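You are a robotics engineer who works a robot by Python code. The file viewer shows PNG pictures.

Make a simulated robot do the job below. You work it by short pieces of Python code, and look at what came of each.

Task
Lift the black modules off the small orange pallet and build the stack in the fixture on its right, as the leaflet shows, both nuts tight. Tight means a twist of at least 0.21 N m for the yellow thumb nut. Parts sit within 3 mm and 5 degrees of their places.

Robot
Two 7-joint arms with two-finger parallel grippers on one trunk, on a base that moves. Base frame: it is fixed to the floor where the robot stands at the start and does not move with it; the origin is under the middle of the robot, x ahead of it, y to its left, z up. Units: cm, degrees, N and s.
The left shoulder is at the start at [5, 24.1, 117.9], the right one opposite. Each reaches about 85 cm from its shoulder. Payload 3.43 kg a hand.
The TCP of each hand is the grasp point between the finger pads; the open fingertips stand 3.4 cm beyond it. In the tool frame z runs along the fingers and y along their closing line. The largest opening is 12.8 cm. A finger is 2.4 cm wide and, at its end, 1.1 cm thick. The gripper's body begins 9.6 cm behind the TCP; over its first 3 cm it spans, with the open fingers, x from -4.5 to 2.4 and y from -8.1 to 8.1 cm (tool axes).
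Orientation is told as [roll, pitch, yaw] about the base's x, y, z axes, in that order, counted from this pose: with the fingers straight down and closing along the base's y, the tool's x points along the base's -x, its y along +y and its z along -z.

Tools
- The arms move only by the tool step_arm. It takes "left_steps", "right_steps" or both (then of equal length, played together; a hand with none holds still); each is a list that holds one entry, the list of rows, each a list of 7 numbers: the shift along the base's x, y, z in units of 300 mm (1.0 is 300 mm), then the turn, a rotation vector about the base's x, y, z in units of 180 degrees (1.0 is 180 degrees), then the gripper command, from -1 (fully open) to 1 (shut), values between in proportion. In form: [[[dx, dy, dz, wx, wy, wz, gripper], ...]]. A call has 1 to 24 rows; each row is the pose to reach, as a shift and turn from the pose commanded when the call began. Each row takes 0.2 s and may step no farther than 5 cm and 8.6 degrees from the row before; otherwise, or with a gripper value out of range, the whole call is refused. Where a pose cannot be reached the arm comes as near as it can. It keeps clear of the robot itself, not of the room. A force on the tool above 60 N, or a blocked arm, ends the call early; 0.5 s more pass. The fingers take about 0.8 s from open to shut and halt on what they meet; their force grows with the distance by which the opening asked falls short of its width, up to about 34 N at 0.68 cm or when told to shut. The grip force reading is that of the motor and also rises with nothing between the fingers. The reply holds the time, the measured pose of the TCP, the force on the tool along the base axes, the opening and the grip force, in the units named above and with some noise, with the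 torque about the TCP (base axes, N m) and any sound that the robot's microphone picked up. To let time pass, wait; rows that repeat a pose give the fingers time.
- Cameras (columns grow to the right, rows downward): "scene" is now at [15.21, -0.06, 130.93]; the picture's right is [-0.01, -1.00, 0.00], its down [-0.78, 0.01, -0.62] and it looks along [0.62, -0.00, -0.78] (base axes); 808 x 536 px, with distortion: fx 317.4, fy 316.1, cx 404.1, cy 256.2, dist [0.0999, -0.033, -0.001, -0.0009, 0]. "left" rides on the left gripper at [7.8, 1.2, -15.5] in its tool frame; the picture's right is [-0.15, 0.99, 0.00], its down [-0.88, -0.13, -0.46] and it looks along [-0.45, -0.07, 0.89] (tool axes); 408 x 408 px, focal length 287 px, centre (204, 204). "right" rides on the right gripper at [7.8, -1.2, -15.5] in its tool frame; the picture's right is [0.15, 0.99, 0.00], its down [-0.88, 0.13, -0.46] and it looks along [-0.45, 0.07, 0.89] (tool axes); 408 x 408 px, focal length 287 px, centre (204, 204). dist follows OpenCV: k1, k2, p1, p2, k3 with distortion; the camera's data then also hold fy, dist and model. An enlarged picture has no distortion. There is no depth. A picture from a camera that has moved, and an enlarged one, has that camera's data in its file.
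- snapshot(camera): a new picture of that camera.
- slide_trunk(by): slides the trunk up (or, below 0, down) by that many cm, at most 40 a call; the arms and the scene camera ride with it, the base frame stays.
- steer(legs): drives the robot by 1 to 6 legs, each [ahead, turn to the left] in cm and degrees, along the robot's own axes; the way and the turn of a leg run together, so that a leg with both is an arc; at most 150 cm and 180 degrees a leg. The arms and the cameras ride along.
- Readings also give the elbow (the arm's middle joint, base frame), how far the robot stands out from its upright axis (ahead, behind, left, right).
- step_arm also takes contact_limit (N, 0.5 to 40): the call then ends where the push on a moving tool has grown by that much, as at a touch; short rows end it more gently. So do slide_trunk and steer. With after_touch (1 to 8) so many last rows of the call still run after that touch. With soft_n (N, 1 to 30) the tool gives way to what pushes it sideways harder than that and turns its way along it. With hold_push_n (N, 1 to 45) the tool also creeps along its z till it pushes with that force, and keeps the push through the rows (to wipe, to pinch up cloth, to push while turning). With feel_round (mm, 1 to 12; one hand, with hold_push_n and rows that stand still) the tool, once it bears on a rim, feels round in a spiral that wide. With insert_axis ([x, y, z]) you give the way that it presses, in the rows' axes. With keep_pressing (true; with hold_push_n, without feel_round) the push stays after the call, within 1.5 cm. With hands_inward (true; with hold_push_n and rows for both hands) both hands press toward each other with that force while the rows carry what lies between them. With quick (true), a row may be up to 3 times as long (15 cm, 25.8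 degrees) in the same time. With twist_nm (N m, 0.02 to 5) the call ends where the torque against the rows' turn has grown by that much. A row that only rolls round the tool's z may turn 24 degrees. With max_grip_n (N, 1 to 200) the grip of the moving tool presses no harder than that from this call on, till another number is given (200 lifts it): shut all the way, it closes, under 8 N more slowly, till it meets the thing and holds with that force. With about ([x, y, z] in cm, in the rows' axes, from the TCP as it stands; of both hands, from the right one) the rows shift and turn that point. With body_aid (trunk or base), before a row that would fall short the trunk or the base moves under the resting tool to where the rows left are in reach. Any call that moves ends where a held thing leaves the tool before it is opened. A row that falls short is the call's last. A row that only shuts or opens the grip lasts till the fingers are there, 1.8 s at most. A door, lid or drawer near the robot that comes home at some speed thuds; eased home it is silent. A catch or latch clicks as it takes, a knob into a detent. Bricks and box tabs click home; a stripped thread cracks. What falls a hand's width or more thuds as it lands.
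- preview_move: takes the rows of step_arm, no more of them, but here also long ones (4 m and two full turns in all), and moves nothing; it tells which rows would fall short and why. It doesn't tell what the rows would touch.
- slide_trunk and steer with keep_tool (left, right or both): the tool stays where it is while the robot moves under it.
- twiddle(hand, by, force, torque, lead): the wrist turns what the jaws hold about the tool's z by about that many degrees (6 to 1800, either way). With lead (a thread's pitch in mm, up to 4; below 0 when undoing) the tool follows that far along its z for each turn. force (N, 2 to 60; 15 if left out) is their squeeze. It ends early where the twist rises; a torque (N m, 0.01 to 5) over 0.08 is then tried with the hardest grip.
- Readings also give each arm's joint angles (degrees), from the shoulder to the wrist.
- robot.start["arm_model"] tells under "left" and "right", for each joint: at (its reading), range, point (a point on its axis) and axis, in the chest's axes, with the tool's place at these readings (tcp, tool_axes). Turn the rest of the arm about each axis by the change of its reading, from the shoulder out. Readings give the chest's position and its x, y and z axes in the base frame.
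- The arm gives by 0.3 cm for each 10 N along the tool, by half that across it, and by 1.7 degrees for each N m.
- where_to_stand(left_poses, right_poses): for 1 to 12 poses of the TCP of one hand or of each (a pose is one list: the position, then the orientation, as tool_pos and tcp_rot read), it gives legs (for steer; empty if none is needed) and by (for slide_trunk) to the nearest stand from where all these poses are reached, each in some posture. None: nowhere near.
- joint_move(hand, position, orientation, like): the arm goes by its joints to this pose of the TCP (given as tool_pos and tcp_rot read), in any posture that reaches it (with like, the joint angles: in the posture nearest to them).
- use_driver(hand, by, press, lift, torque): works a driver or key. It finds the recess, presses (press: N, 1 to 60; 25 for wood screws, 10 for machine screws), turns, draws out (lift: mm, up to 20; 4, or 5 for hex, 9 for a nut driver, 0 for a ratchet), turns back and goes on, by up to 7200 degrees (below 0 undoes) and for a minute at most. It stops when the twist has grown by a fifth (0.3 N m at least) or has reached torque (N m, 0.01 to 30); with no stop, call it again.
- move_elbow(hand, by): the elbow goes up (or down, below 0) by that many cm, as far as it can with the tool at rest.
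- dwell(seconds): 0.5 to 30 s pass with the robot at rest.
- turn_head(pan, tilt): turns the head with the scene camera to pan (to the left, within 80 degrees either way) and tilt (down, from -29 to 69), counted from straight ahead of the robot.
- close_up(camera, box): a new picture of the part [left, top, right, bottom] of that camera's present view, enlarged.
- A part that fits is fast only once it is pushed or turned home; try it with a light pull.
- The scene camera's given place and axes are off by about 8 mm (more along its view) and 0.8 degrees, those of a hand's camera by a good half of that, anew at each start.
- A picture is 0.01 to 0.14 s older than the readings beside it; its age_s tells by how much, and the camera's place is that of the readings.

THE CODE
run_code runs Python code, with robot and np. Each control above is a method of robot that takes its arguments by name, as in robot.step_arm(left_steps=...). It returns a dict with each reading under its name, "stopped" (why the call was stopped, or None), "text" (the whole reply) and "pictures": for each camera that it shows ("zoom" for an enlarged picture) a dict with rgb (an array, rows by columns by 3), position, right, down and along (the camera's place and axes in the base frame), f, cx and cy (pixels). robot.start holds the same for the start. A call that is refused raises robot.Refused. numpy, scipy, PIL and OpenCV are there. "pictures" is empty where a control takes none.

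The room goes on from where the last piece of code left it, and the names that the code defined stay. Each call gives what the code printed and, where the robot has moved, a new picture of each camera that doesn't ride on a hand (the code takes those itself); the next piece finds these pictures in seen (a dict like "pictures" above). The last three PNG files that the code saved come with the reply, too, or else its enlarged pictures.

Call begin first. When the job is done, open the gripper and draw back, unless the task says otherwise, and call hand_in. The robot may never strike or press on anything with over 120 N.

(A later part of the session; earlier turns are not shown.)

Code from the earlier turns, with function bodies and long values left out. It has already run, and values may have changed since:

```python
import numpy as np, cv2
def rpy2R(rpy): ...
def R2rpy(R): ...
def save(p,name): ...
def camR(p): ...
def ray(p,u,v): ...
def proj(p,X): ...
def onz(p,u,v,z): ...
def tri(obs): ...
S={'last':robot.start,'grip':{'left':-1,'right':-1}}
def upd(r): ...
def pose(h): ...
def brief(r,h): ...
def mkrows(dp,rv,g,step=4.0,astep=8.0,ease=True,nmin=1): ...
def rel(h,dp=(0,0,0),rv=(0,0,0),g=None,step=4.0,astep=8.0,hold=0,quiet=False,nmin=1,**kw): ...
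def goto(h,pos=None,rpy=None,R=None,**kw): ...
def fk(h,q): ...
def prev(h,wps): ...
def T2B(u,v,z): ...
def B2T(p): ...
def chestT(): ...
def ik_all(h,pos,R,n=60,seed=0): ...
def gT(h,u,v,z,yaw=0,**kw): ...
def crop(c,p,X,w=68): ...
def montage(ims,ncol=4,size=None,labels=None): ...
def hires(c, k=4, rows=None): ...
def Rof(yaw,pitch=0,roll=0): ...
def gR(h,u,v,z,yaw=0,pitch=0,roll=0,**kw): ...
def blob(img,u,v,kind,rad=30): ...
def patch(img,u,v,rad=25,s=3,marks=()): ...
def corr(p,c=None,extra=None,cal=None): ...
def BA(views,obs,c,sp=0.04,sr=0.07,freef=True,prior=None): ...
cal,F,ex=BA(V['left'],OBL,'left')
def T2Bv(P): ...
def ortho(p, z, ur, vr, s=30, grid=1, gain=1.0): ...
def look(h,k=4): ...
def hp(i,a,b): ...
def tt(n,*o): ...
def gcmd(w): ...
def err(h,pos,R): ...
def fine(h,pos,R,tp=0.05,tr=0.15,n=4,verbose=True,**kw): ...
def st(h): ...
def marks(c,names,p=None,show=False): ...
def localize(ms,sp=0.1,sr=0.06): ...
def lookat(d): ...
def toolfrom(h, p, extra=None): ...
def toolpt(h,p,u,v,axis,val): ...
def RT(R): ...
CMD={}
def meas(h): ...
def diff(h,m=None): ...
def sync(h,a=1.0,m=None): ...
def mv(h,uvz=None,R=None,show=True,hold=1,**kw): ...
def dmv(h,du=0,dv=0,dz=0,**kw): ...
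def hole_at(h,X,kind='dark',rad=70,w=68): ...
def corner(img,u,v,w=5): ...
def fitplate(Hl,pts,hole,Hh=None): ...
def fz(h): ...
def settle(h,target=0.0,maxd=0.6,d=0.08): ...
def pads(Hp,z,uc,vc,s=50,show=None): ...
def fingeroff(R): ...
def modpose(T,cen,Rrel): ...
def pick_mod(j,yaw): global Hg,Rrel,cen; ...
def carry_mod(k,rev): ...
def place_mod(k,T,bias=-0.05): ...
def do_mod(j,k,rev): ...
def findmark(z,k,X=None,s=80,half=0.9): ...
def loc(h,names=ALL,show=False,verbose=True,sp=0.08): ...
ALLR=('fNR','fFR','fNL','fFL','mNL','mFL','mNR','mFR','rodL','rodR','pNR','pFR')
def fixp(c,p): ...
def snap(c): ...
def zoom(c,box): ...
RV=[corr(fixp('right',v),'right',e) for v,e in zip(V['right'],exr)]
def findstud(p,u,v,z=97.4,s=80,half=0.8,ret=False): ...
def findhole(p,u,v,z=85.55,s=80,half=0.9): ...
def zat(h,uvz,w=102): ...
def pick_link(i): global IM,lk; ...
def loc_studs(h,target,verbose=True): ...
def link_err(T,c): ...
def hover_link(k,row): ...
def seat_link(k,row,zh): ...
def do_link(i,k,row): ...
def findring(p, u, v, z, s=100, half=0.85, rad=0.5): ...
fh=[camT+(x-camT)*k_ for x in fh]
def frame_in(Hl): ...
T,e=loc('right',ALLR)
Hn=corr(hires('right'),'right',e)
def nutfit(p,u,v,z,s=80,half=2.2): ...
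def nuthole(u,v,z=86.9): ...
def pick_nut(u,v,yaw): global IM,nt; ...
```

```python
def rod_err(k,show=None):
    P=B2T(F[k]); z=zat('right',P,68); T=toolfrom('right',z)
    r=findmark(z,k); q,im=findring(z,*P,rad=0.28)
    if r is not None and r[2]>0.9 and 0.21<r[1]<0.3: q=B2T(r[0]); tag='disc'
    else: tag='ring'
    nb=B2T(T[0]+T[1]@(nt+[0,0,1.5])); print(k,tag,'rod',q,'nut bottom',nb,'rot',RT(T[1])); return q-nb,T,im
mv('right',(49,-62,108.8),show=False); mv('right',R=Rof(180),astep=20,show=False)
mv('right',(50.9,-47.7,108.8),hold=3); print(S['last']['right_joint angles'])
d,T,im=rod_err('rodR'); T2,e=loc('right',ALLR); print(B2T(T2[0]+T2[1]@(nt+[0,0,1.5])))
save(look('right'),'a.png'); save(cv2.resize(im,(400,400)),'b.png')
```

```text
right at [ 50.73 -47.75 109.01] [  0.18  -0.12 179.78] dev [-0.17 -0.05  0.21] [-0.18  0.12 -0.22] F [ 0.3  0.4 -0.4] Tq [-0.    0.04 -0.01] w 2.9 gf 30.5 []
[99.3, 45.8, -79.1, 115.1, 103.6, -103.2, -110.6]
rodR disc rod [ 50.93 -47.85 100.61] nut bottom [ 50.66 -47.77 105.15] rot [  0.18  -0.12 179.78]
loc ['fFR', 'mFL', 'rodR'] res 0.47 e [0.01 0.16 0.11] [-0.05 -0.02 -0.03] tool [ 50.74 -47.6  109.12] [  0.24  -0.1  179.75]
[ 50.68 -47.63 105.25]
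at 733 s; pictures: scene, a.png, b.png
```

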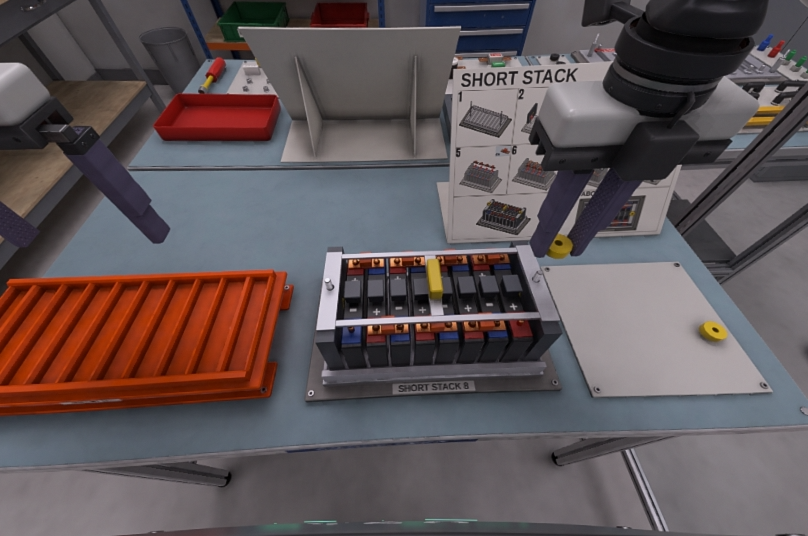

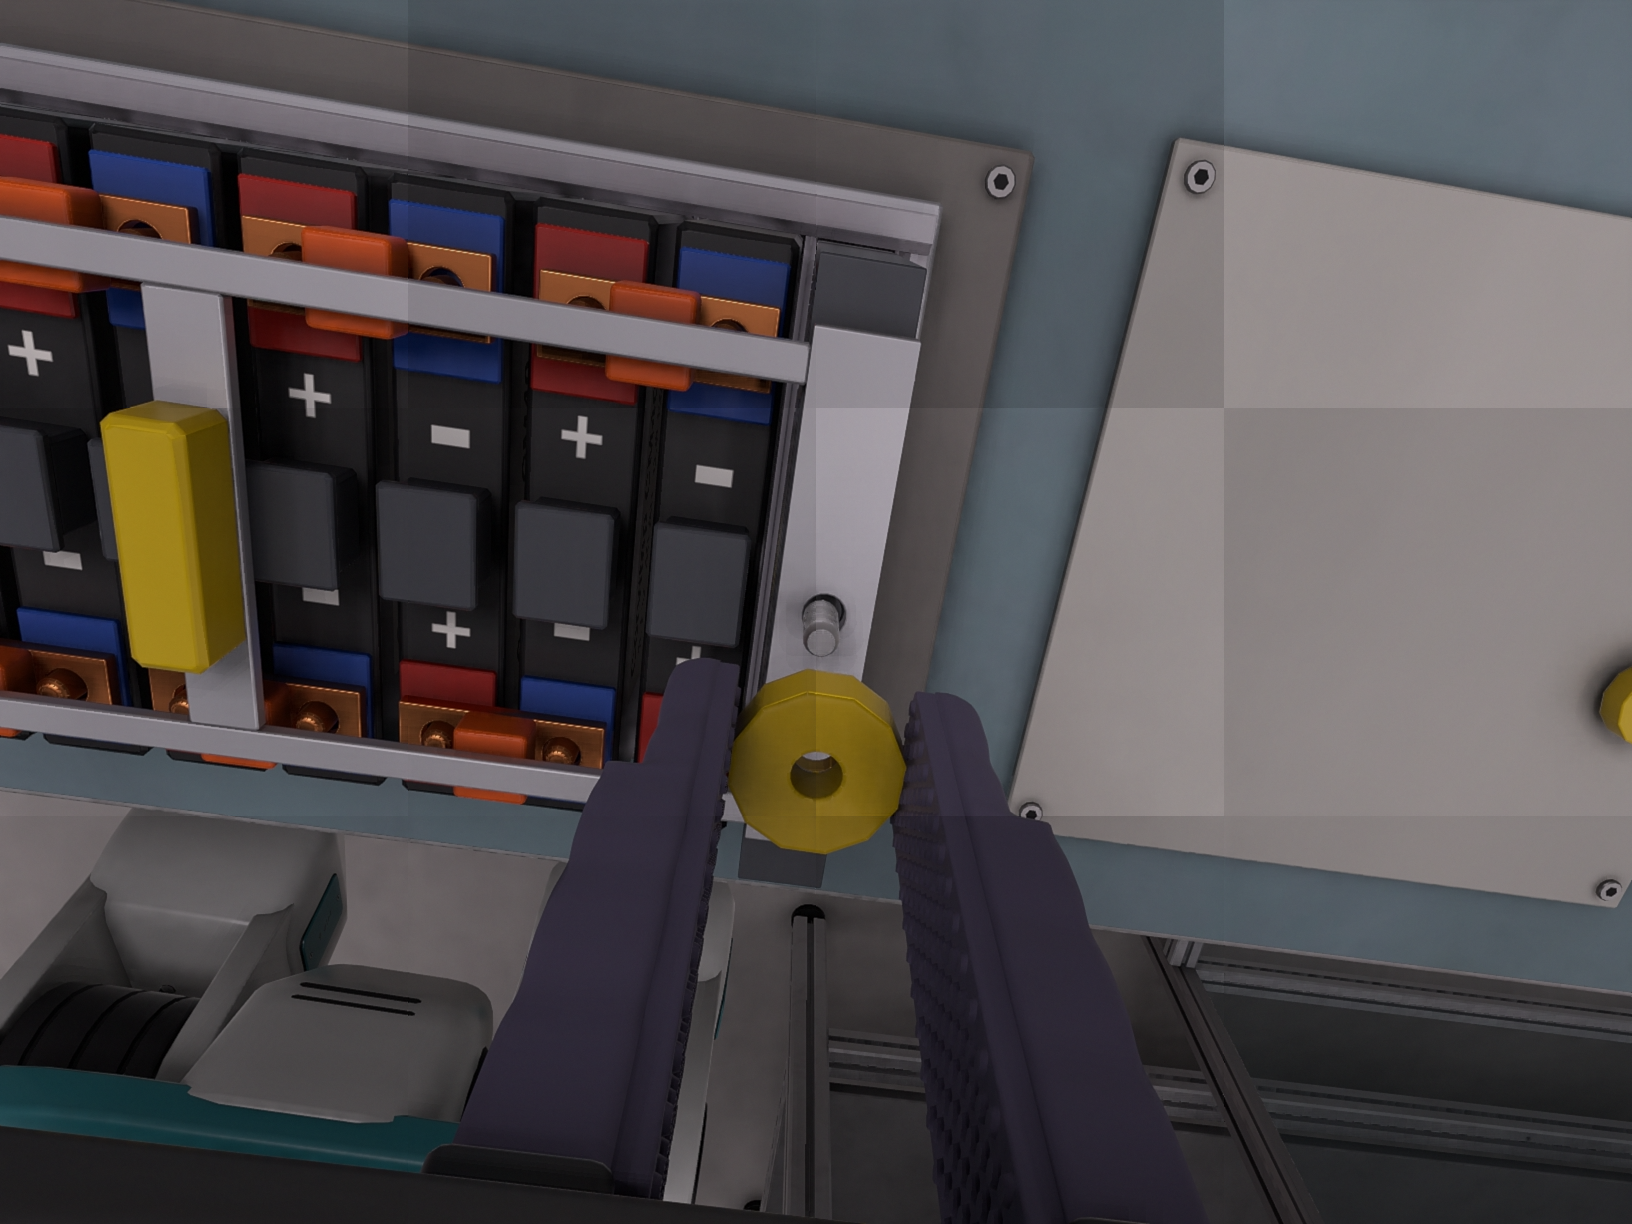

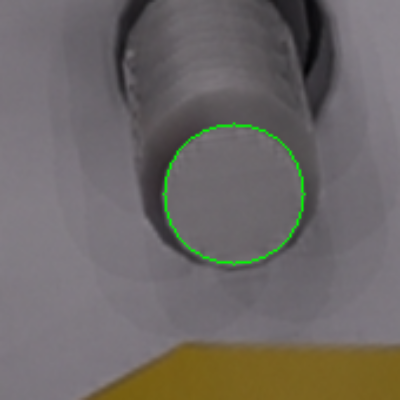

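```python
def nut_pos(T): return B2T(T[0]+T[1]@(nt+[0,0,1.5]))
def align_nut(k,T2):
    rod=B2T(F[k]); CMD['right']=(T2[0],CMD['right'][1]); d=rod-nut_pos(T2)
    dmv('right',d[0],d[1],d[2]+0.6,step=1.5,hold=3,show=False)
    for it in range(4):
        T,e=loc('right',ALLR); d=rod-nut_pos(T); print('err',d); CMD['right']=(T[0],CMD['right'][1])
        if np.abs(d[:2]).max()<0.05: break
        dmv('right',0.8*d[0],0.8*d[1],0,hold=3,show=False)
    return d
d=align_nut('rodR',T2)
r=dmv('right',0,0,-1.3,contact_limit=3,step=0.15,hold=2)
T,e=loc('right',ALLR); print(nut_pos(T))
sc=snap('scene'); u,v=proj(sc,F['rodR']); save(zoom('scene',[u-67,v-45,u+68,v+45]),'b.png'); save(zoom('right',[153,140,255,242]),'a.png')
```

```text
loc ['fNR', 'fFR', 'mFL'] res 0.15 e [-0.08  0.05  0.1 ] [0.   0.02 0.01] tool [ 51.   -47.75 104.93] [  0.27  -0.01 179.76]
err [-0.03  0.07 -0.46]
loc ['fFR', 'mFL'] res 0.46 e [-0.05  0.12  0.1 ] [0.01 0.01 0.02] tool [ 51.02 -47.68 104.91] [  0.22  -0.06 179.76]
err [-0.04 -0.01 -0.43]
right at [ 51.04 -47.79 103.67] [  0.22  -0.06 179.77] dev [ 0.02 -0.11  0.06] [-0.22  0.06 -0.23] F [-0.  -0.2 -0.1] Tq [ 0.01 -0.01  0.01] w 2.9 gf 30.2 []
loc ['fFR', 'mFL'] res 0.19 e [-0.02  0.08  0.03] [0.01 0.01 0.02] tool [ 51.02 -47.71 103.7 ] [  0.21  -0.07 179.79]
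[ 50.95 -47.74  99.84]
at 738 s; pictures: scene, b.png, a.png
```

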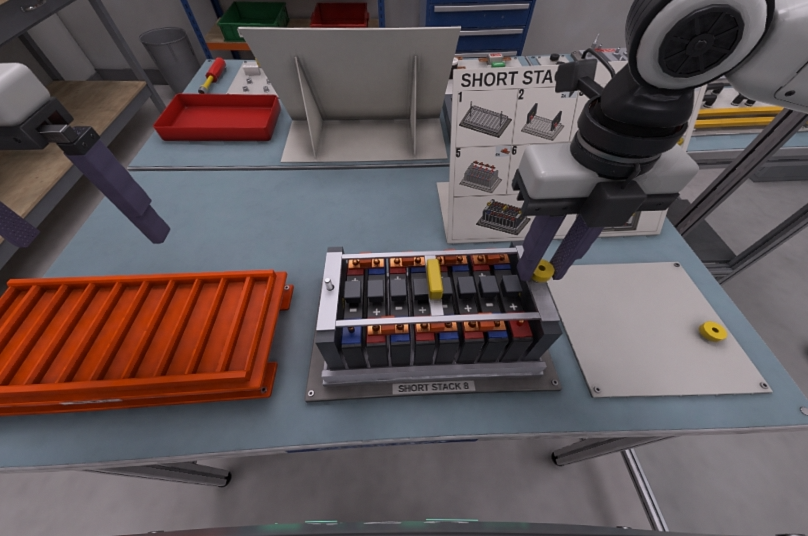

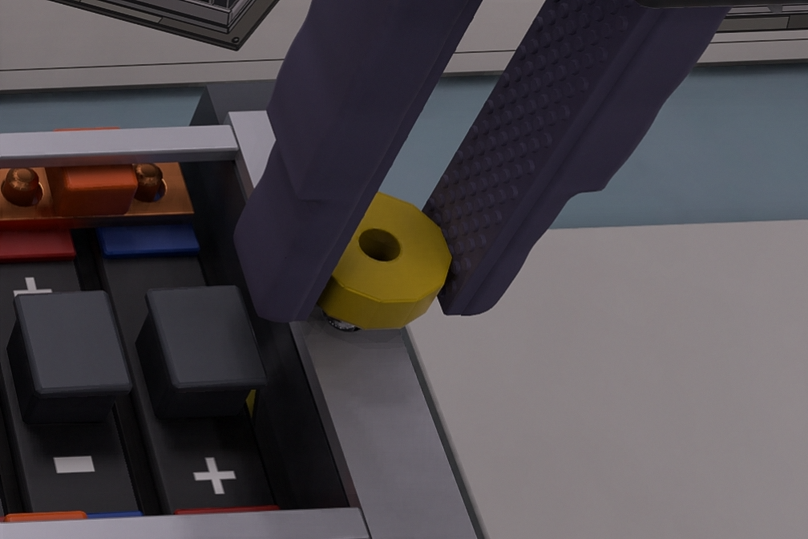

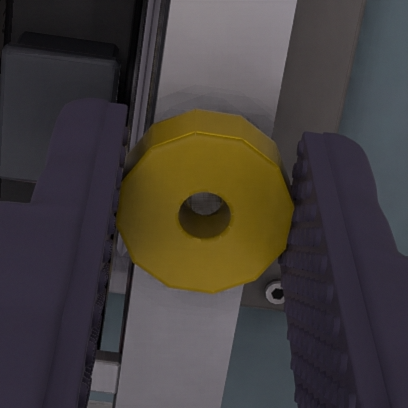

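```python
r=dmv('right',0,0,-1.0,contact_limit=3,step=0.1,hold=2)
T,e=loc('right',ALLR); print(nut_pos(T))
save(zoom('right',[153,140,255,242]),'a.png')
```

```text
right t 740.1 pos [58.66, -37.95, 103.13] rot [0.2, -0.2, -170.1] F [-0.2, -0.2, 0.4] T [0.0, 0.01, 0.02] w 2.9 gf 31.1 stop stopped in row 8 (right hand): the force on the tool changed by as much as was asked; the commanded pose now lies on the row's line, as far along as the tool got []
STOP stopped in row 8 (right hand): the force on the tool changed by as much as was asked; the commanded pose now lies on the row's line, as far along as the tool got
right at [ 51.02 -47.78 103.18] [  0.26  -0.04 179.67] dev [ 0.01 -0.11  0.57] [-0.26  0.04 -0.33] F [-0.2 -0.2  0.4] Tq [0.   0.01 0.02] w 2.9 gf 31.1 ["stopped in row 8 (right hand): the force on the tool changed by as much as was asked; the commanded pose now lies on the row's line, as far along as the tool got"]
loc ['fFR', 'mFL'] res 0.39 e [-0.07  0.09 -0.01] [0.02 0.02 0.03] tool [ 50.96 -47.69 103.18] [  0.24  -0.05 179.7 ]
[ 50.89 -47.72  99.31]
at 740 s; pictures: scene, a.png
```

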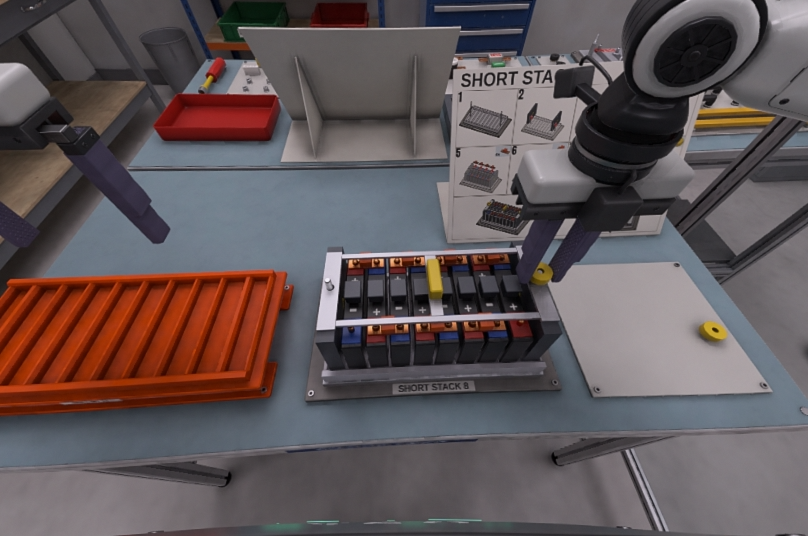

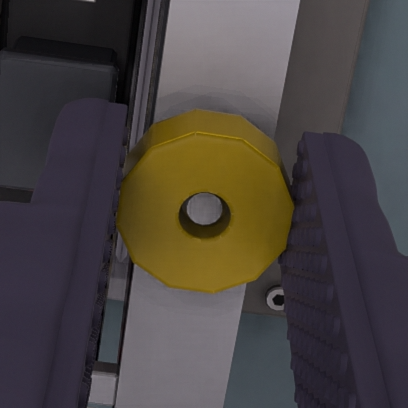

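```python
def turn(h,deg,dz=0,astep=8,hold=1,**kw):
    R=CMD[h][1]; r=rel(h,[0,0,dz],R[:,2]*deg,astep=astep,hold=hold,quiet=True,**kw)
    m=meas(h); CMD[h]=m
    extra=[l for l in r['text'].split('\n') if not l.startswith(('left_','right_','time_s','trunk travel','robot x','stands out','chest ','head pan'))]
    print('at',B2T(m[0]),RT(m[1]),'F',B2T(np.array(r.get(h+'_mean force',r[h+'_wrist_force']))).round(1),'Tq',r[h+'_ft_torque'],'w',r[h+'_grip_width'],'j7',r[h+'_joint angles'][6],extra)
    return r
for i in range(3):
    r=turn('right',88,hold=2,hold_push_n=3,twist_nm=0.12)
    if r['stopped']: break
T,e=loc('right',ALLR); print(nut_pos(T))
save(zoom('right',[153,140,255,242]),'a.png')
```

```text
at [ 50.85 -47.84 103.18] [ 0.07  0.69 92.04] F [-1.9 -2.2  3.5] Tq [-0.03, 0.24, 0.03] w 2.9 j7 -23.1 ["right joints allow a turn about the tool's z of: [190.0, -150.0]"]
at [ 50.98 -47.75 103.11] [-0.56  0.23  3.78] F [-5.8 -0.3  1.3] Tq [0.15, 0.24, 0.06] w 2.9 j7 65.2 ["right joints allow a turn about the tool's z of: [100.0, -230.0]"]
at [ 50.89 -47.69 102.94] [ -0.72  -0.69 -83.99] F [-4.1  1.6  2.7] Tq [0.03, -0.02, 0.01] w 2.9 j7 152.9 ["right joints allow a turn about the tool's z of: [20.0, -320.0]"]
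loc ['mNL', 'rodR'] res 0.11 e [ 0.05 -0.01  0.03] [-0.04 -0.    0.01] tool [ 50.94 -47.71 102.98] [ -0.73  -0.73 -83.98]
[ 50.92 -47.82  99.12]
at 748 s; pictures: scene, a.png
```

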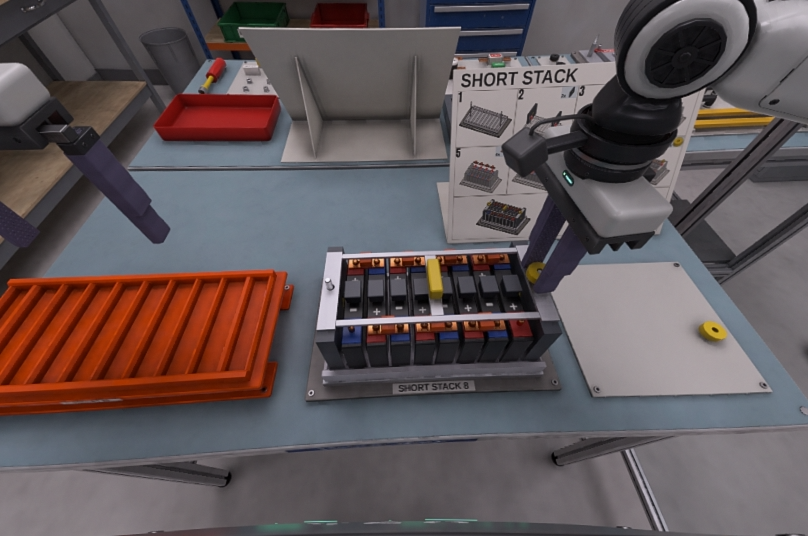

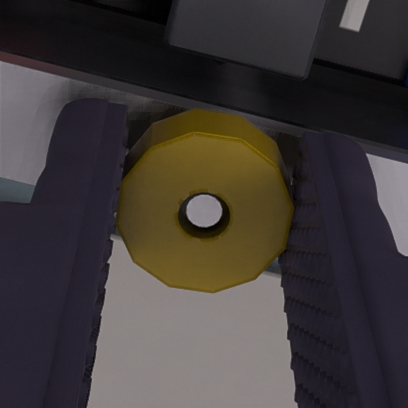

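```python
def depth():
    z=corr(zoom('right',[170,158,238,226]),'right'); T=toolfrom('right',z)
    Pn=B2T(T[0]+T[1]@nt); return z,T
mv('right',g=gcmd(3.8),hold=3)
CMD['right']=meas('right')
mv('right',R=Rof(-84),hold=1); CMD['right']=(CMD['right'][0],Rof(-84))
mv('right',R=Rof(6),astep=15,show=False); mv('right',R=Rof(96),astep=15,hold=2)
def centre(k,ztcp,n=4,tol=0.04):
    for it in range(n):
        P=B2T(F[k]); T,e=loc('right',ALLR); d=P-B2T(T[0]+T[1]@np.array([0,0,3.0])); d[2]=ztcp-B2T(T[0])[2]; print('err',d)
        CMD['right']=(T[0],CMD['right'][1])
        if np.abs(d[:2]).max()<tol and abs(d[2])<0.1: break
        dmv('right',0.8*d[0],0.8*d[1],d[2],hold=3,show=False)
    return T
T=centre('rodR',103.0)
save(zoom('right',[153,140,255,242]),'a.png')
```

```text
right at [ 50.98 -47.76 103.11] [ -0.69  -0.74 -83.97] dev [ 0.09 -0.07  0.17] [-0.05 -0.03  0.02] F [-0.2 -0.1 -0.1] Tq [-0.02  0.01  0.03] w 3.79 gf 0.1 []
right at [ 51.15 -47.76 102.91] [  0.01  -0.41 -84.03] dev [ 0.16 -0.   -0.2 ] [-0.41 -0.05 -0.03] F [-0.1  0.3  0.3] Tq [-0.03  0.02  0.  ] w 3.79 gf 0.1 []
right at [ 51.05 -47.71 102.79] [ 0.03 -0.37 96.18] dev [ 0.07  0.05 -0.32] [0.36 0.07 0.18] F [0.  0.3 0. ] Tq [-0.   -0.01 -0.01] w 3.79 gf 0.0 []
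loc ['fNR', 'fFR', 'mNL'] res 2.17 e [0.04 0.04 0.13] [ 0.01  0.   -0.03] tool [ 51.09 -47.67 102.92] [ 0.03 -0.38 96.15]
err [-0.18 -0.06  0.08]
loc ['fNR', 'fFR', 'mNL', 'mFL'] res 1.56 e [-0.05  0.01  0.03] [0.01 0.01 0.06] tool [ 51.   -47.75 102.91] [ 0.1  -0.35 96.03]
err [-0.08  0.02  0.09]
loc ['fNR', 'fFR', 'mNL', 'mFL'] res 2.06 e [-0.12  0.06 -0.02] [0.02 0.02 0.06] tool [ 50.89 -47.77 103.03] [ 0.04 -0.43 95.99]
err [ 0.03  0.04 -0.03]
at 756 s; pictures: scene, a.png
```

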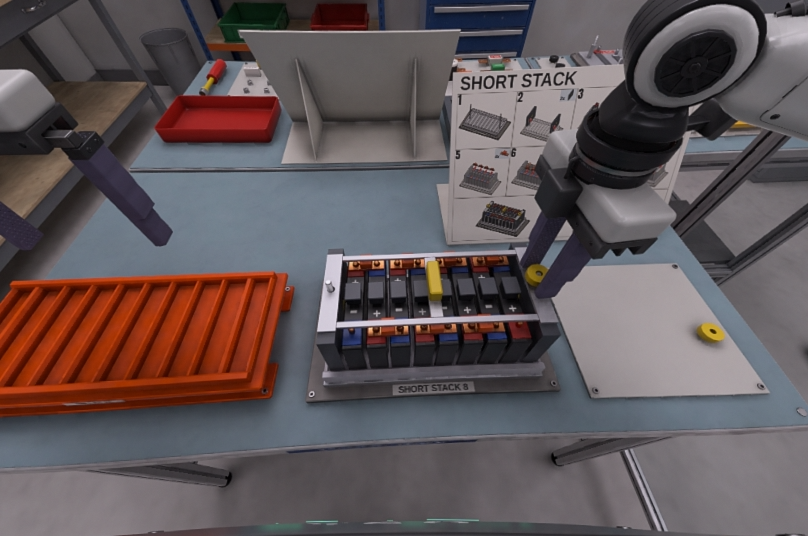

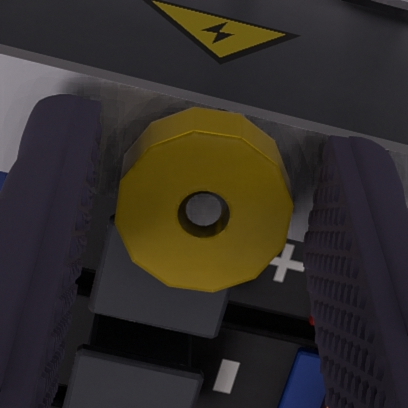

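```python
CMD['right']=(CMD['right'][0],T[1]); mv('right',R=Rof(96),hold=2)
T=centre('rodR',103.0,tol=0.05)
r=upd(robot.twiddle(hand='right',by=720,force=15,lead=1.25)); print(r['text'])
CMD['right']=meas('right'); S['grip']['right']=gcmd(r['right_grip_width']); print(B2T(CMD['right'][0]),RT(CMD['right'][1]))
save(zoom('right',[153,140,255,242]),'a.png')
sc=snap('scene'); u,v=proj(sc,F['rodR']); save(zoom('scene',[u-67,v-45,u+68,v+45]),'b.png')
```

```text
right at [ 50.9  -47.76 103.04] [ 0.18  0.19 95.87] dev [0.02 0.01 0.01] [-0.21  0.16 -0.13] F [ 0.1 -0.1  0. ] Tq [ 0.01 -0.   -0.01] w 3.79 gf 0.0 []
loc ['fNR', 'fFR', 'mNL', 'mFL'] res 1.88 e [0.01 0.03 0.07] [ 0.02 -0.01  0.09] tool [ 50.91 -47.73 103.11] [ 0.17  0.17 95.96]
err [ 0.01  0.02 -0.11]
loc ['fNR', 'fFR', 'mNL', 'mFL'] res 1.65 e [ 0.01 -0.05  0.08] [-0.01 -0.01  0.06] tool [ 50.91 -47.76 103.03] [ 0.15  0.02 96.01]
err [ 0.01  0.05 -0.03]
time_s: 797.2
left_tool_pos: [53.16, 14.59, 108.98]
left_tcp_rot: [-0.1, -0.2, 10.1]
left_wrist_force: [0.5, -0.7, 0.0]
left_mean force: [0.03, -0.1, -0.13]
left_ft_torque: [0.01, -0.01, 0.0]
left_grip_width: 12.78
left_grip_force: 0.1
left_joint angles: [104.8, 69.1, -87.3, 109.2, 100.5, -103.7, 43.8]
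left_elbow: [27.9, 28.86, 125.26]
right_tool_pos: [58.58, -37.92, 102.81]
right_tcp_rot: [-0.1, 0.4, -74.7]
right_wrist_force: [-0.1, 0.0, 0.8]
right_mean force: [0.17, -0.06, -0.06]
right_ft_torque: [-0.01, -0.01, 0.02]
right_grip_width: 4.52
right_grip_force: 0.0
right_joint angles: [68.1, 41.3, -54.7, 118.2, 84.7, -115.0, 153.2]
right_elbow: [51.33, -64.28, 113.47]
trunk travel left (down, up): [-38.9, 1.2]
robot x, y, heading: [17.71, -25.2, 7.7]
stands out: [45.7, 28.0, 58.6, 50.4]
chest position: [17.61, -25.12, 121.69]
chest axes: [[0.9907, 0.1358, 0.0], [-0.1358, 0.9907, 0.0], [0.0, 0.0, 1.0]]
head pan, tilt: [0.0, 52.0]
fingers rolled: 720.0
strokes: 5
[ 51.   -47.87 102.68] [ -0.04   0.44 -84.75]
at 797 s; pictures: scene, a.png, b.png
```

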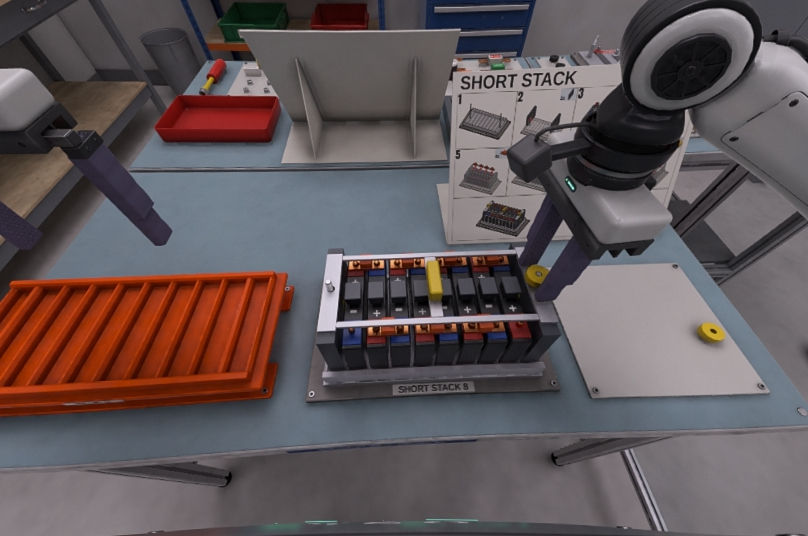

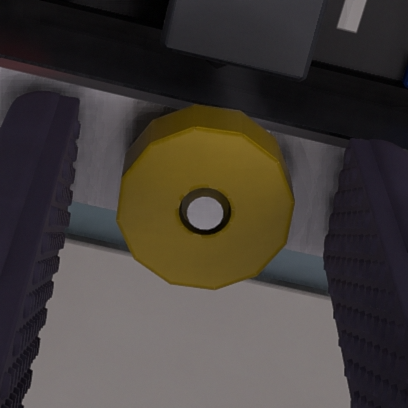

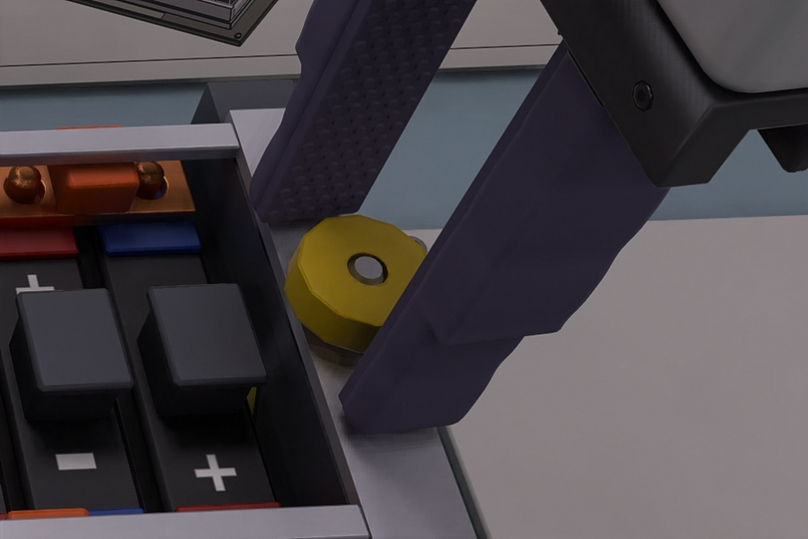

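```python
r=upd(robot.move_elbow(hand='right',by=12)); print(r['right_joint angles'],r['stopped'])
CMD['right']=meas('right'); mv('right',R=Rof(-85),hold=1)
mv('right',R=Rof(5),astep=15,show=False); mv('right',R=Rof(95),astep=15,hold=2)
T=centre('rodR',102.85,tol=0.05)
r=upd(robot.twiddle(hand='right',by=1260,force=15,lead=1.25,torque=0.3)); print('\n'.join(l for l in r['text'].split('\n') if not l.startswith('left')))
CMD['right']=meas('right'); S['grip']['right']=gcmd(r['right_grip_width']); print(B2T(CMD['right'][0]),RT(CMD['right'][1]))
save(zoom('right',[153,140,255,242]),'a.png')
sc=snap('scene'); u,v=proj(sc,F['rodR']); save(zoom('scene',[u-67,v-45,u+68,v+45]),'b.png')
```

```text
[98.4, 48.0, -91.1, 118.3, 97.5, -91.7, 152.7] None
right at [ 51.   -47.9  102.64] [ -0.02   0.29 -84.69] dev [ 0.03  0.01 -0.  ] [0.29 0.04 0.31] F [0.3 0.2 0.2] Tq [-0.03 -0.01  0.02] w 4.52 gf 0.0 []
right at [ 50.91 -47.74 102.65] [ 0.06 -0.11 95.11] dev [-0.06  0.16  0.01] [0.1  0.07 0.11] F [ 0.1  0.4 -0.1] Tq [-0.03 -0.02 -0.03] w 4.52 gf 0.1 []
loc ['fNR', 'fFR', 'mNL', 'mFL'] res 2.02 e [-0.01  0.07  0.07] [0.03 0.   0.13] tool [ 50.89 -47.67 102.72] [ 0.06 -0.14 95.24]
err [ 0.03 -0.05  0.13]
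loc ['fNR', 'fFR', 'mNL', 'mFL'] res 2.0 e [-0.02 -0.09  0.17] [-0.02  0.   -0.05] tool [ 50.95 -47.75 102.9 ] [-0.05 -0.2  95.07]
err [-0.04  0.03 -0.05]
time_s: 849.7
right_tool_pos: [58.71, -37.94, 102.73]
right_tcp_rot: [0.1, -0.2, -16.6]
right_wrist_force: [0.3, -0.1, 0.0]
right_mean force: [-0.12, 0.1, 0.19]
right_ft_torque: [-0.03, -0.01, 0.03]
right_grip_width: 4.59
right_grip_force: 0.1
right_joint angles: [76.1, 44.9, -65.6, 118.7, 87.9, -107.2, 95.7]
right_elbow: [50.94, -65.58, 117.45]
trunk travel left (down, up): [-39.4, 0.7]
robot x, y, heading: [17.71, -25.2, 7.7]
stands out: [45.4, 28.0, 58.7, 51.5]
chest position: [17.67, -25.1, 122.2]
chest axes: [[0.9907, 0.1358, 0.0], [-0.1358, 0.9907, 0.0], [0.0, 0.0, 1.0]]
head pan, tilt: [0.0, 52.0]
fingers rolled: 467.0
strokes: 6
stopped: the twist at the wrist rose to the torque asked for
[ 51.05 -47.75 102.83] [  0.12  -0.13 -26.75]
at 850 s; pictures: scene, a.png, b.png
```

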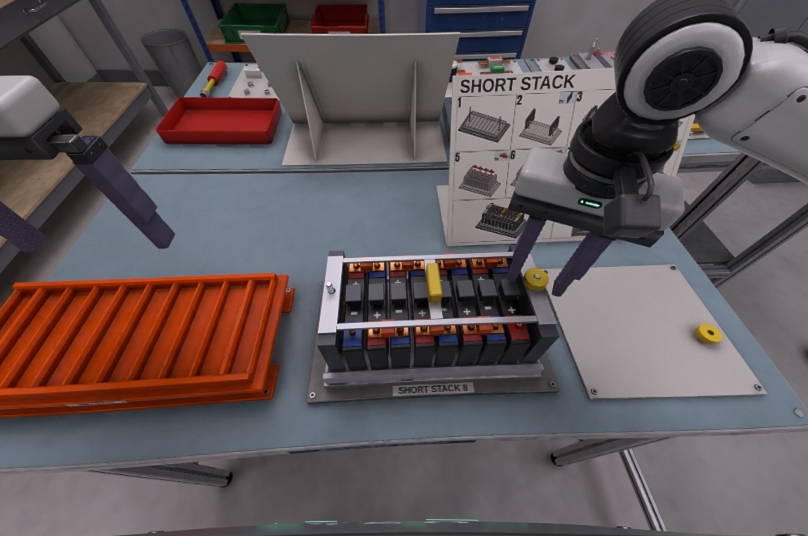

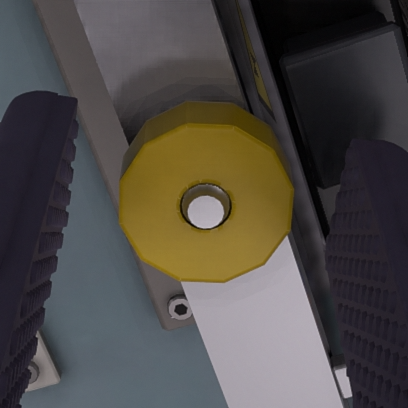

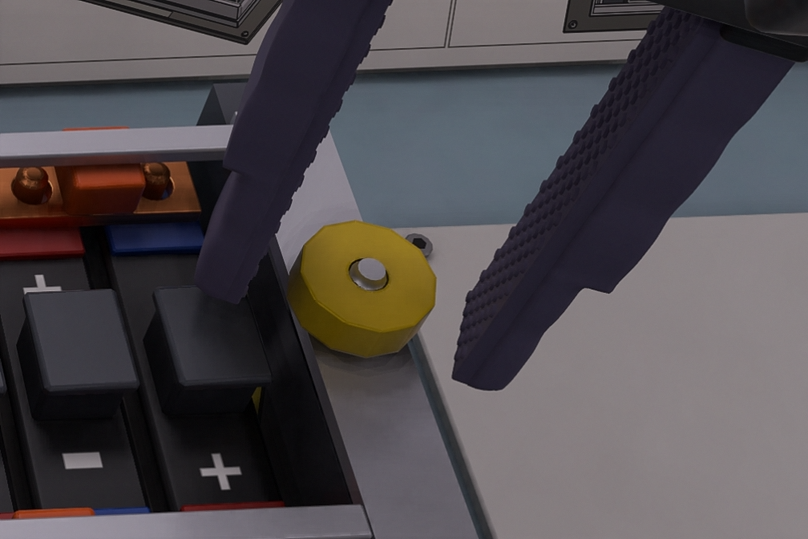

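```python
from scipy.ndimage import map_coordinates
def nutangle(k,ztop=100.33):
    P=B2T(F[k]); z=zat('right',(P[0],P[1],ztop),102); T=toolfrom('right',z); s=100; half=2.0
    q,_=findring(z,P[0],P[1],ztop,rad=0.43)
    im=ortho(z,ztop,(q[0]-half,q[0]+half),(q[1]-half,q[1]+half),s=s,grid=0); a=cv2.GaussianBlur(im,(0,0),1).astype(float)+1
    y=(a[...,0]+a[...,1])/2/a[...,2]
    cd=B2T(z['position'])[:2]-q[:2]; a0=np.degrees(np.arctan2(-cd[1],-cd[0]))
    th=np.radians(a0+np.arange(-60,60,1.0)); rr=np.arange(1.3,1.7,0.005); R_=[]
    for t in th:
        v=map_coordinates(y,[half*s-.5-rr*s*np.cos(t),half*s-.5-rr*s*np.sin(t)],order=1); R_.append(rr[np.argmax(v<(v[:8].mean()+1)/2)])
    R_=np.array(R_); A=np.c_[np.ones_like(th),np.cos(th),np.sin(th),np.cos(12*th),np.sin(12*th)]; c=np.linalg.lstsq(A,R_,rcond=None)[0]
    corner=np.degrees(np.arctan2(c[4],c[3]))/12; return (corner+15)%30,np.hypot(c[3],c[4]),im
def twist_check(k,target=0.30,ztcp=102.7,maxdeg=20):
    fl,amp,im0=nutangle(k); yaw=RT(meas('right')[1])[2]; y2=yaw+((fl-yaw+15)%30-15); print('flats',round(fl,1),round(amp,3),'yaw',round(y2,1))
    CMD['right']=meas('right'); mv('right',R=Rof(y2),g=gcmd(4.0),hold=2,show=False); centre(k,ztcp,tol=0.05)
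    mv('right',g=gcmd(3.0),hold=2,show=False); r=mv('right',g=1,hold=4); t0=np.mean([upd(robot.dwell(seconds=0.5))['right_ft_torque'][2] for _ in range(2)])
    tot=0
    while tot<maxdeg:
        st_=0.5; r=rel('right',rv=[0,0,-st_],hold=2,quiet=True); tot+=st_
        tz=r['right_ft_torque'][2]; print(f'{tot}:{tz:.2f}',end=' ')
        if tz>=target-0.03:
            tz=np.mean([tz]+[upd(robot.dwell(seconds=0.5))['right_ft_torque'][2] for _ in range(3)]); print(f'(mean {tz:.3f})',end=' ')
            if tz>=target: break
    print('t0',t0,'yaw',RT(meas('right')[1]))
    mv('right',g=gcmd(4.0),hold=3,show=False); CMD['right']=meas('right')
    fl2,amp,im1=nutangle(k); print('flats after',round(fl2,1),round(amp,3),'turned cw by',round((fl-fl2+15)%30-15,1)); save(np.hstack([im0,im1]),'a.png')
twist_check('rodR')
```

```text
flats 10.3 0.021 yaw -19.7
loc ['fNR', 'fFR', 'mNL'] res 0.58 e [-0.11 -0.04  0.05] [-0.04  0.04  0.11] tool [ 51.   -47.77 102.77] [  0.06  -0.12 -19.33]
err [-0.09  0.06 -0.07]
loc ['fNR', 'fFR', 'mNL'] res 0.47 e [ 0.06  0.   -0.02] [-0.01  0.    0.08] tool [ 50.9  -47.76 102.66] [  0.02  -0.12 -19.37]
err [0.01 0.04 0.04]
right at [ 50.84 -47.75 102.69] [  0.02  -0.12 -19.49] dev [-0.06  0.    0.03] [-0.02 -0.12  0.17] F [0.1 0.5 0.3] Tq [ 0.02 -0.01 -0.02] w 2.79 gf 33.6 []
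0.5:0.09 1.0:0.09 1.5:0.08 2.0:0.06 2.5:0.09 3.0:0.05 3.5:0.01 4.0:-0.05 4.5:-0.08 5.0:-0.09 5.5:0.00 6.0:0.09 6.5:0.13 7.0:0.13 7.5:0.15 8.0:0.14 8.5:0.17 9.0:0.12 9.5:0.22 10.0:0.21 10.5:0.12 11.0:0.20 11.5:0.10 12.0:0.19 12.5:0.20 13.0:0.14 13.5:0.19 14.0:0.19 14.5:0.19 15.0:0.14 15.5:0.17 16.0:0.10 16.5:0.22 17.0:0.14 17.5:0.22 18.0:0.18 18.5:0.14 19.0:0.20 19.5:0.18 20.0:0.11 t0 -0.025 yaw [ -0.16  -0.13 -39.09]
flats after 29.0 0.02 turned cw by 11.3
at 885 s; pictures: scene, a.png
```

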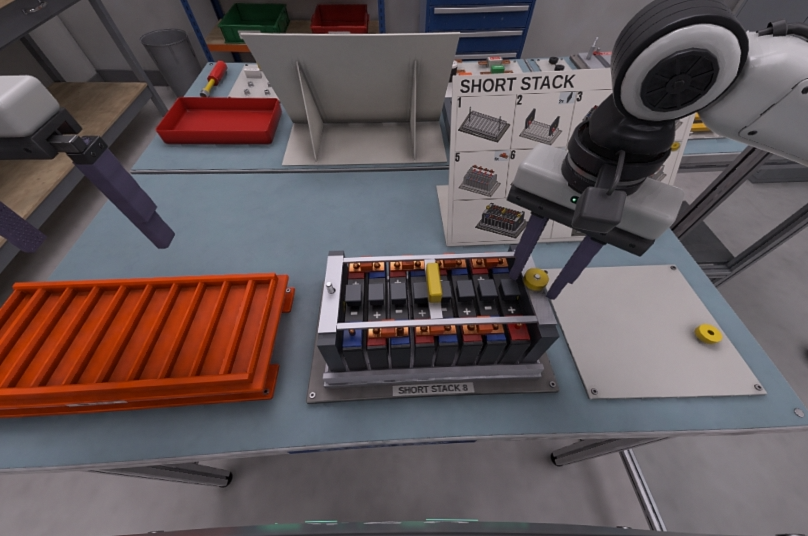

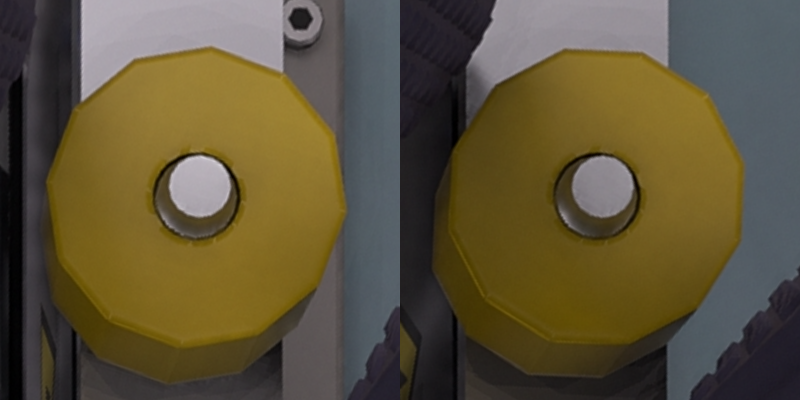

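```python
def twist_more(k,target=0.34,ztcp=102.65,maxdeg=60,st_=2.0,lead=6):
    fl,amp,im0=nutangle(k); yaw=RT(meas('right')[1])[2]; y2=yaw+((fl-yaw+15)%30-15)
    if y2<-10: y2+=30*np.ceil((-10-y2)/30)
    print('flats',round(fl,1),round(amp,3),'yaw',round(y2,1))
    CMD['right']=meas('right'); mv('right',R=Rof(y2),g=gcmd(4.0),hold=2,show=False); centre(k,ztcp,tol=0.05)
    mv('right',g=gcmd(3.0),hold=2,show=False); r=mv('right',g=1,hold=4)
    tot=0
    while tot<maxdeg:
        r=rel('right',rv=[0,0,-st_],hold=1,quiet=True,nmin=2); tot+=st_
        tz=r['right_ft_torque'][2]; print(f"{tot:g}:{tz:.2f}/{r['right_grip_width']}",end=' ')
        if tz>=target-0.03:
            tz=np.mean([tz]+[upd(robot.dwell(seconds=0.5))['right_ft_torque'][2] for _ in range(3)]); print(f'(mean {tz:.3f})',end=' ')
            if tz>=target: break
        if r['stopped']: break
    print('\nF',r['right_wrist_force'],r['right_ft_torque'],'yaw',RT(meas('right')[1]),[l for l in r['text'].split('\n') if not l.startswith(('left_','right_','time_s','trunk travel','robot x','stands out','chest ','head pan'))])
    mv('right',g=gcmd(4.0),hold=3,show=False); CMD['right']=meas('right')
    fl2,amp,im1=nutangle(k); print('flats after',round(fl2,1),round(amp,3),'turned cw (mod 30)',round((fl-fl2)%30,1),'fingers',tot); save(np.hstack([im0,im1]),'a.png')
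twist_more('rodR')
```

```text
flats 29.0 0.02 yaw -1.0
loc ['fNR', 'mNL', 'mFL', 'rodR'] res 0.94 e [0.02 0.02 0.11] [-0.09  0.06  0.07] tool [ 50.96 -47.64 102.71] [ 0.21  0.2  -0.86]
err [-0.04 -0.08 -0.06]
loc ['fNR', 'mNL', 'mFL', 'rodR'] res 0.74 e [0.11 0.06 0.06] [-0.01  0.08  0.02] tool [ 50.95 -47.74 102.6 ] [ 0.2   0.19 -1.03]
err [-0.02  0.02  0.05]
right at [ 50.85 -47.81 102.56] [ 0.22  0.1  -1.04] dev [-0.09 -0.07 -0.04] [0.22 0.1  0.01] F [-0.   0.1  0. ] Tq [-0.   -0.01 -0.03] w 2.75 gf 34.0 []
2:0.28/2.75 4:0.32/2.75 (mean 0.158) 6:0.25/2.75 8:0.27/2.75 10:0.34/2.75 (mean 0.170) 12:0.29/2.75 14:0.26/2.75 16:0.34/2.75 (mean 0.180) 18:0.29/2.75 20:0.33/2.75 (mean 0.180) 22:0.33/2.75 (mean 0.185) 24:0.36/2.75 (mean 0.188) 26:0.37/2.75 (mean 0.203) 28:0.38/2.75 (mean 0.208) 30:0.37/2.75 (mean 0.215) 32:0.40/2.75 (mean 0.218) 34:0.33/2.75 (mean 0.180) 36:0.39/2.75 (mean 0.223) 38:0.36/2.75 (mean 0.223) 40:0.42/2.75 (mean 0.232) 42:0.38/2.75 (mean 0.255) 44:0.39/2.75 (mean 0.230) 46:0.41/2.75 (mean 0.223) 48:0.46/2.75 (mean 0.250) 50:0.42/2.75 (mean 0.228) 52:0.41/2.75 (mean 0.245) 54:0.43/2.75 (mean 0.263) 56:0.49/2.75 (mean 0.260) 58:0.43/2.75 (mean 0.272) 60:0.45/2.75 (mean 0.265) 
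F [3.0, 3.2, -1.7] [0.04, -0.05, 0.45] yaw [  0.17   0.36 -60.79] ["right joints allow a turn about the tool's z of: [40.0, -300.0]"]
flats after 26.5 0.019 turned cw (mod 30) 2.5 fingers 60.0
at 948 s; pictures: scene, a.png
```

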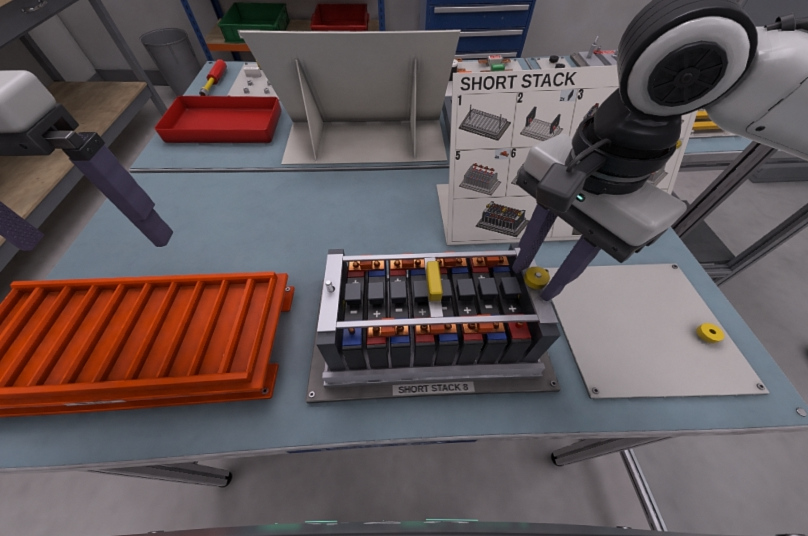

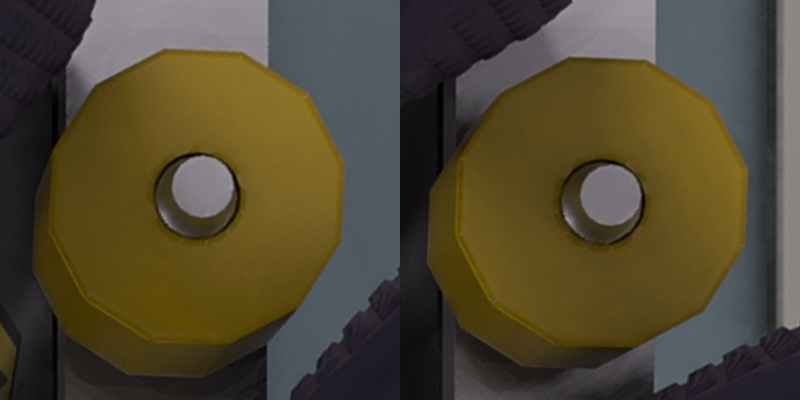

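```python
dmv('right',0,0,6,step=2,show=False)
r=upd(robot.move_elbow(hand='right',by=8)); print(r['right_joint angles']); CMD['right']=meas('right')
mv('right',(49,-62,107),Rof(20),show=False); mv('right',(48.2,-77.9,99),Rof(90),show=False); mv('right',(48.2,-77.9,91.5),hold=3); print(S['last']['right_joint angles'])
F['n2']=T2B(48.2,-77.9,86.9)
q,T,im=nuthole(48.2,-77.9); F['n2']=T2B(*q); fl,amp,im2=nutangle('n2',86.9); print(q,fl,amp)
yaw=90+((fl-90+15)%30-15)
print(pick_nut(q[0],q[1],yaw)); save(montage(IM+[im2],4,400),'a.png')
```

```text
[118.5, 46.3, -103.9, 115.9, 110.7, -87.8, 125.3]
right at [ 48.13 -77.71  91.51] [-0.2  -0.26 89.53] dev [-0.07  0.19  0.01] [ 0.26 -0.2  -0.47] F [ 0.4 -0.  -0.2] Tq [-0.    0.03 -0.02] w 3.96 gf 0.1 []
[93.4, 87.0, -105.8, 103.5, 87.6, -77.7, -75.2]
[ 48.3  -77.87  86.9 ] 15.173557709632735 0.020159084774736487
nut [ 48.1  -77.85  86.9 ] tool [ 48.17 -77.7   91.49] [-0.17 -0.36 74.63]
off [-0.   -0.07 -2.22]
off [ 0.   -0.06 -2.24]
off [ 0.    0.07 -2.18]
right at [ 48.15 -77.81  89.17] [-0.01 -0.31 74.82] dev [0.05 0.09 0.02] [ 0.29 -0.09 -0.36] F [-0.  -0.1  0.1] Tq [ 0.01 -0.01 -0.03] w 2.76 gf 33.9 []
nut top in tool [0.06 0.02 2.27] [-0.01 -0.31 74.82]
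right at [ 48.15 -77.67  94.72] [ 0.13 -0.47 74.91] dev [0.05 0.23 0.07] [ 0.49  0.   -0.26] F [ 0.  -0.4  0.6] Tq [0.04 0.02 0.  ] w 2.76 gf 34.2 []
True
at 966 s; pictures: scene, a.png
```

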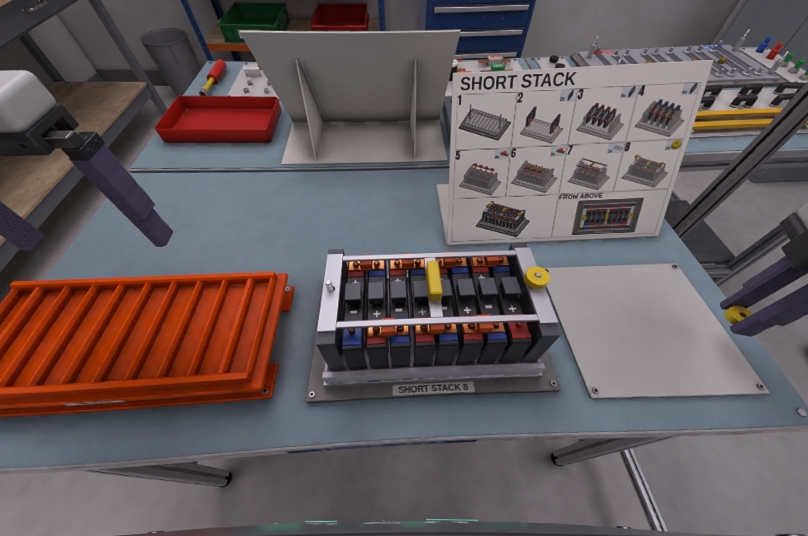

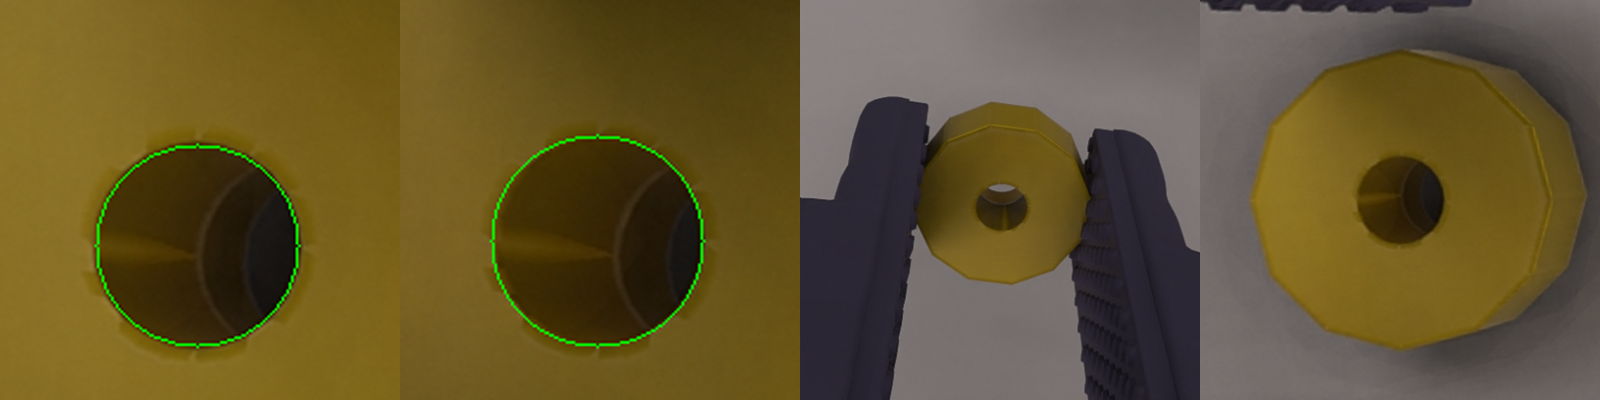

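```python
CMD['left']=meas('left'); mv('left',(52,15,107.5),Rof(0),show=False)
mv('right',(49,-66,106),Rof(90),show=False); mv('right',(50,-55,108.8),show=False); mv('right',(50.9,-32,108.8),show=False)
CMD['right']=meas('right')
mv('right',R=Rof(90),show=False); mv('right',R=Rof(170),astep=20,show=False)
mv('right',(50.9,-20.3,108.8),hold=3); print(S['last']['right_joint angles'])
T2,e=loc('right',ALLR)
if np.abs(RT(T2[1])[:2]).max()>0.25:
    CMD['right']=T2; mv('right',R=Rof(170),hold=3); T2,e=loc('right',ALLR)
d,T,im=rod_err('rodL'); print(d,nut_pos(T2))
save(cv2.resize(look('right')['rgb'],None,fx=.5,fy=.5,interpolation=cv2.INTER_AREA),'a.png')
```

```text
right at [ 51.01 -20.2  108.68] [  0.09   0.14 169.69] dev [ 0.11  0.1  -0.12] [-0.11 -0.12 -0.31] F [0.2 0.6 0.1] Tq [-0.03  0.02  0.03] w 2.76 gf 33.4 []
[103.2, -3.1, -85.0, 83.8, 102.5, -95.6, -84.0]
loc ['fFL'] res 0.05 e [0.06 0.13 0.01] [ 0.03 -0.01 -0.  ] tool [ 51.07 -20.06 108.69] [  0.06   0.15 169.69]
rodL ring rod [ 50.93 -20.35 100.61] nut bottom [ 51.07 -20.24 104.91] rot [  0.09   0.14 169.69]
[-0.15 -0.12 -4.3 ] [ 51.14 -20.09 104.92]
at 976 s; pictures: scene, a.png
```

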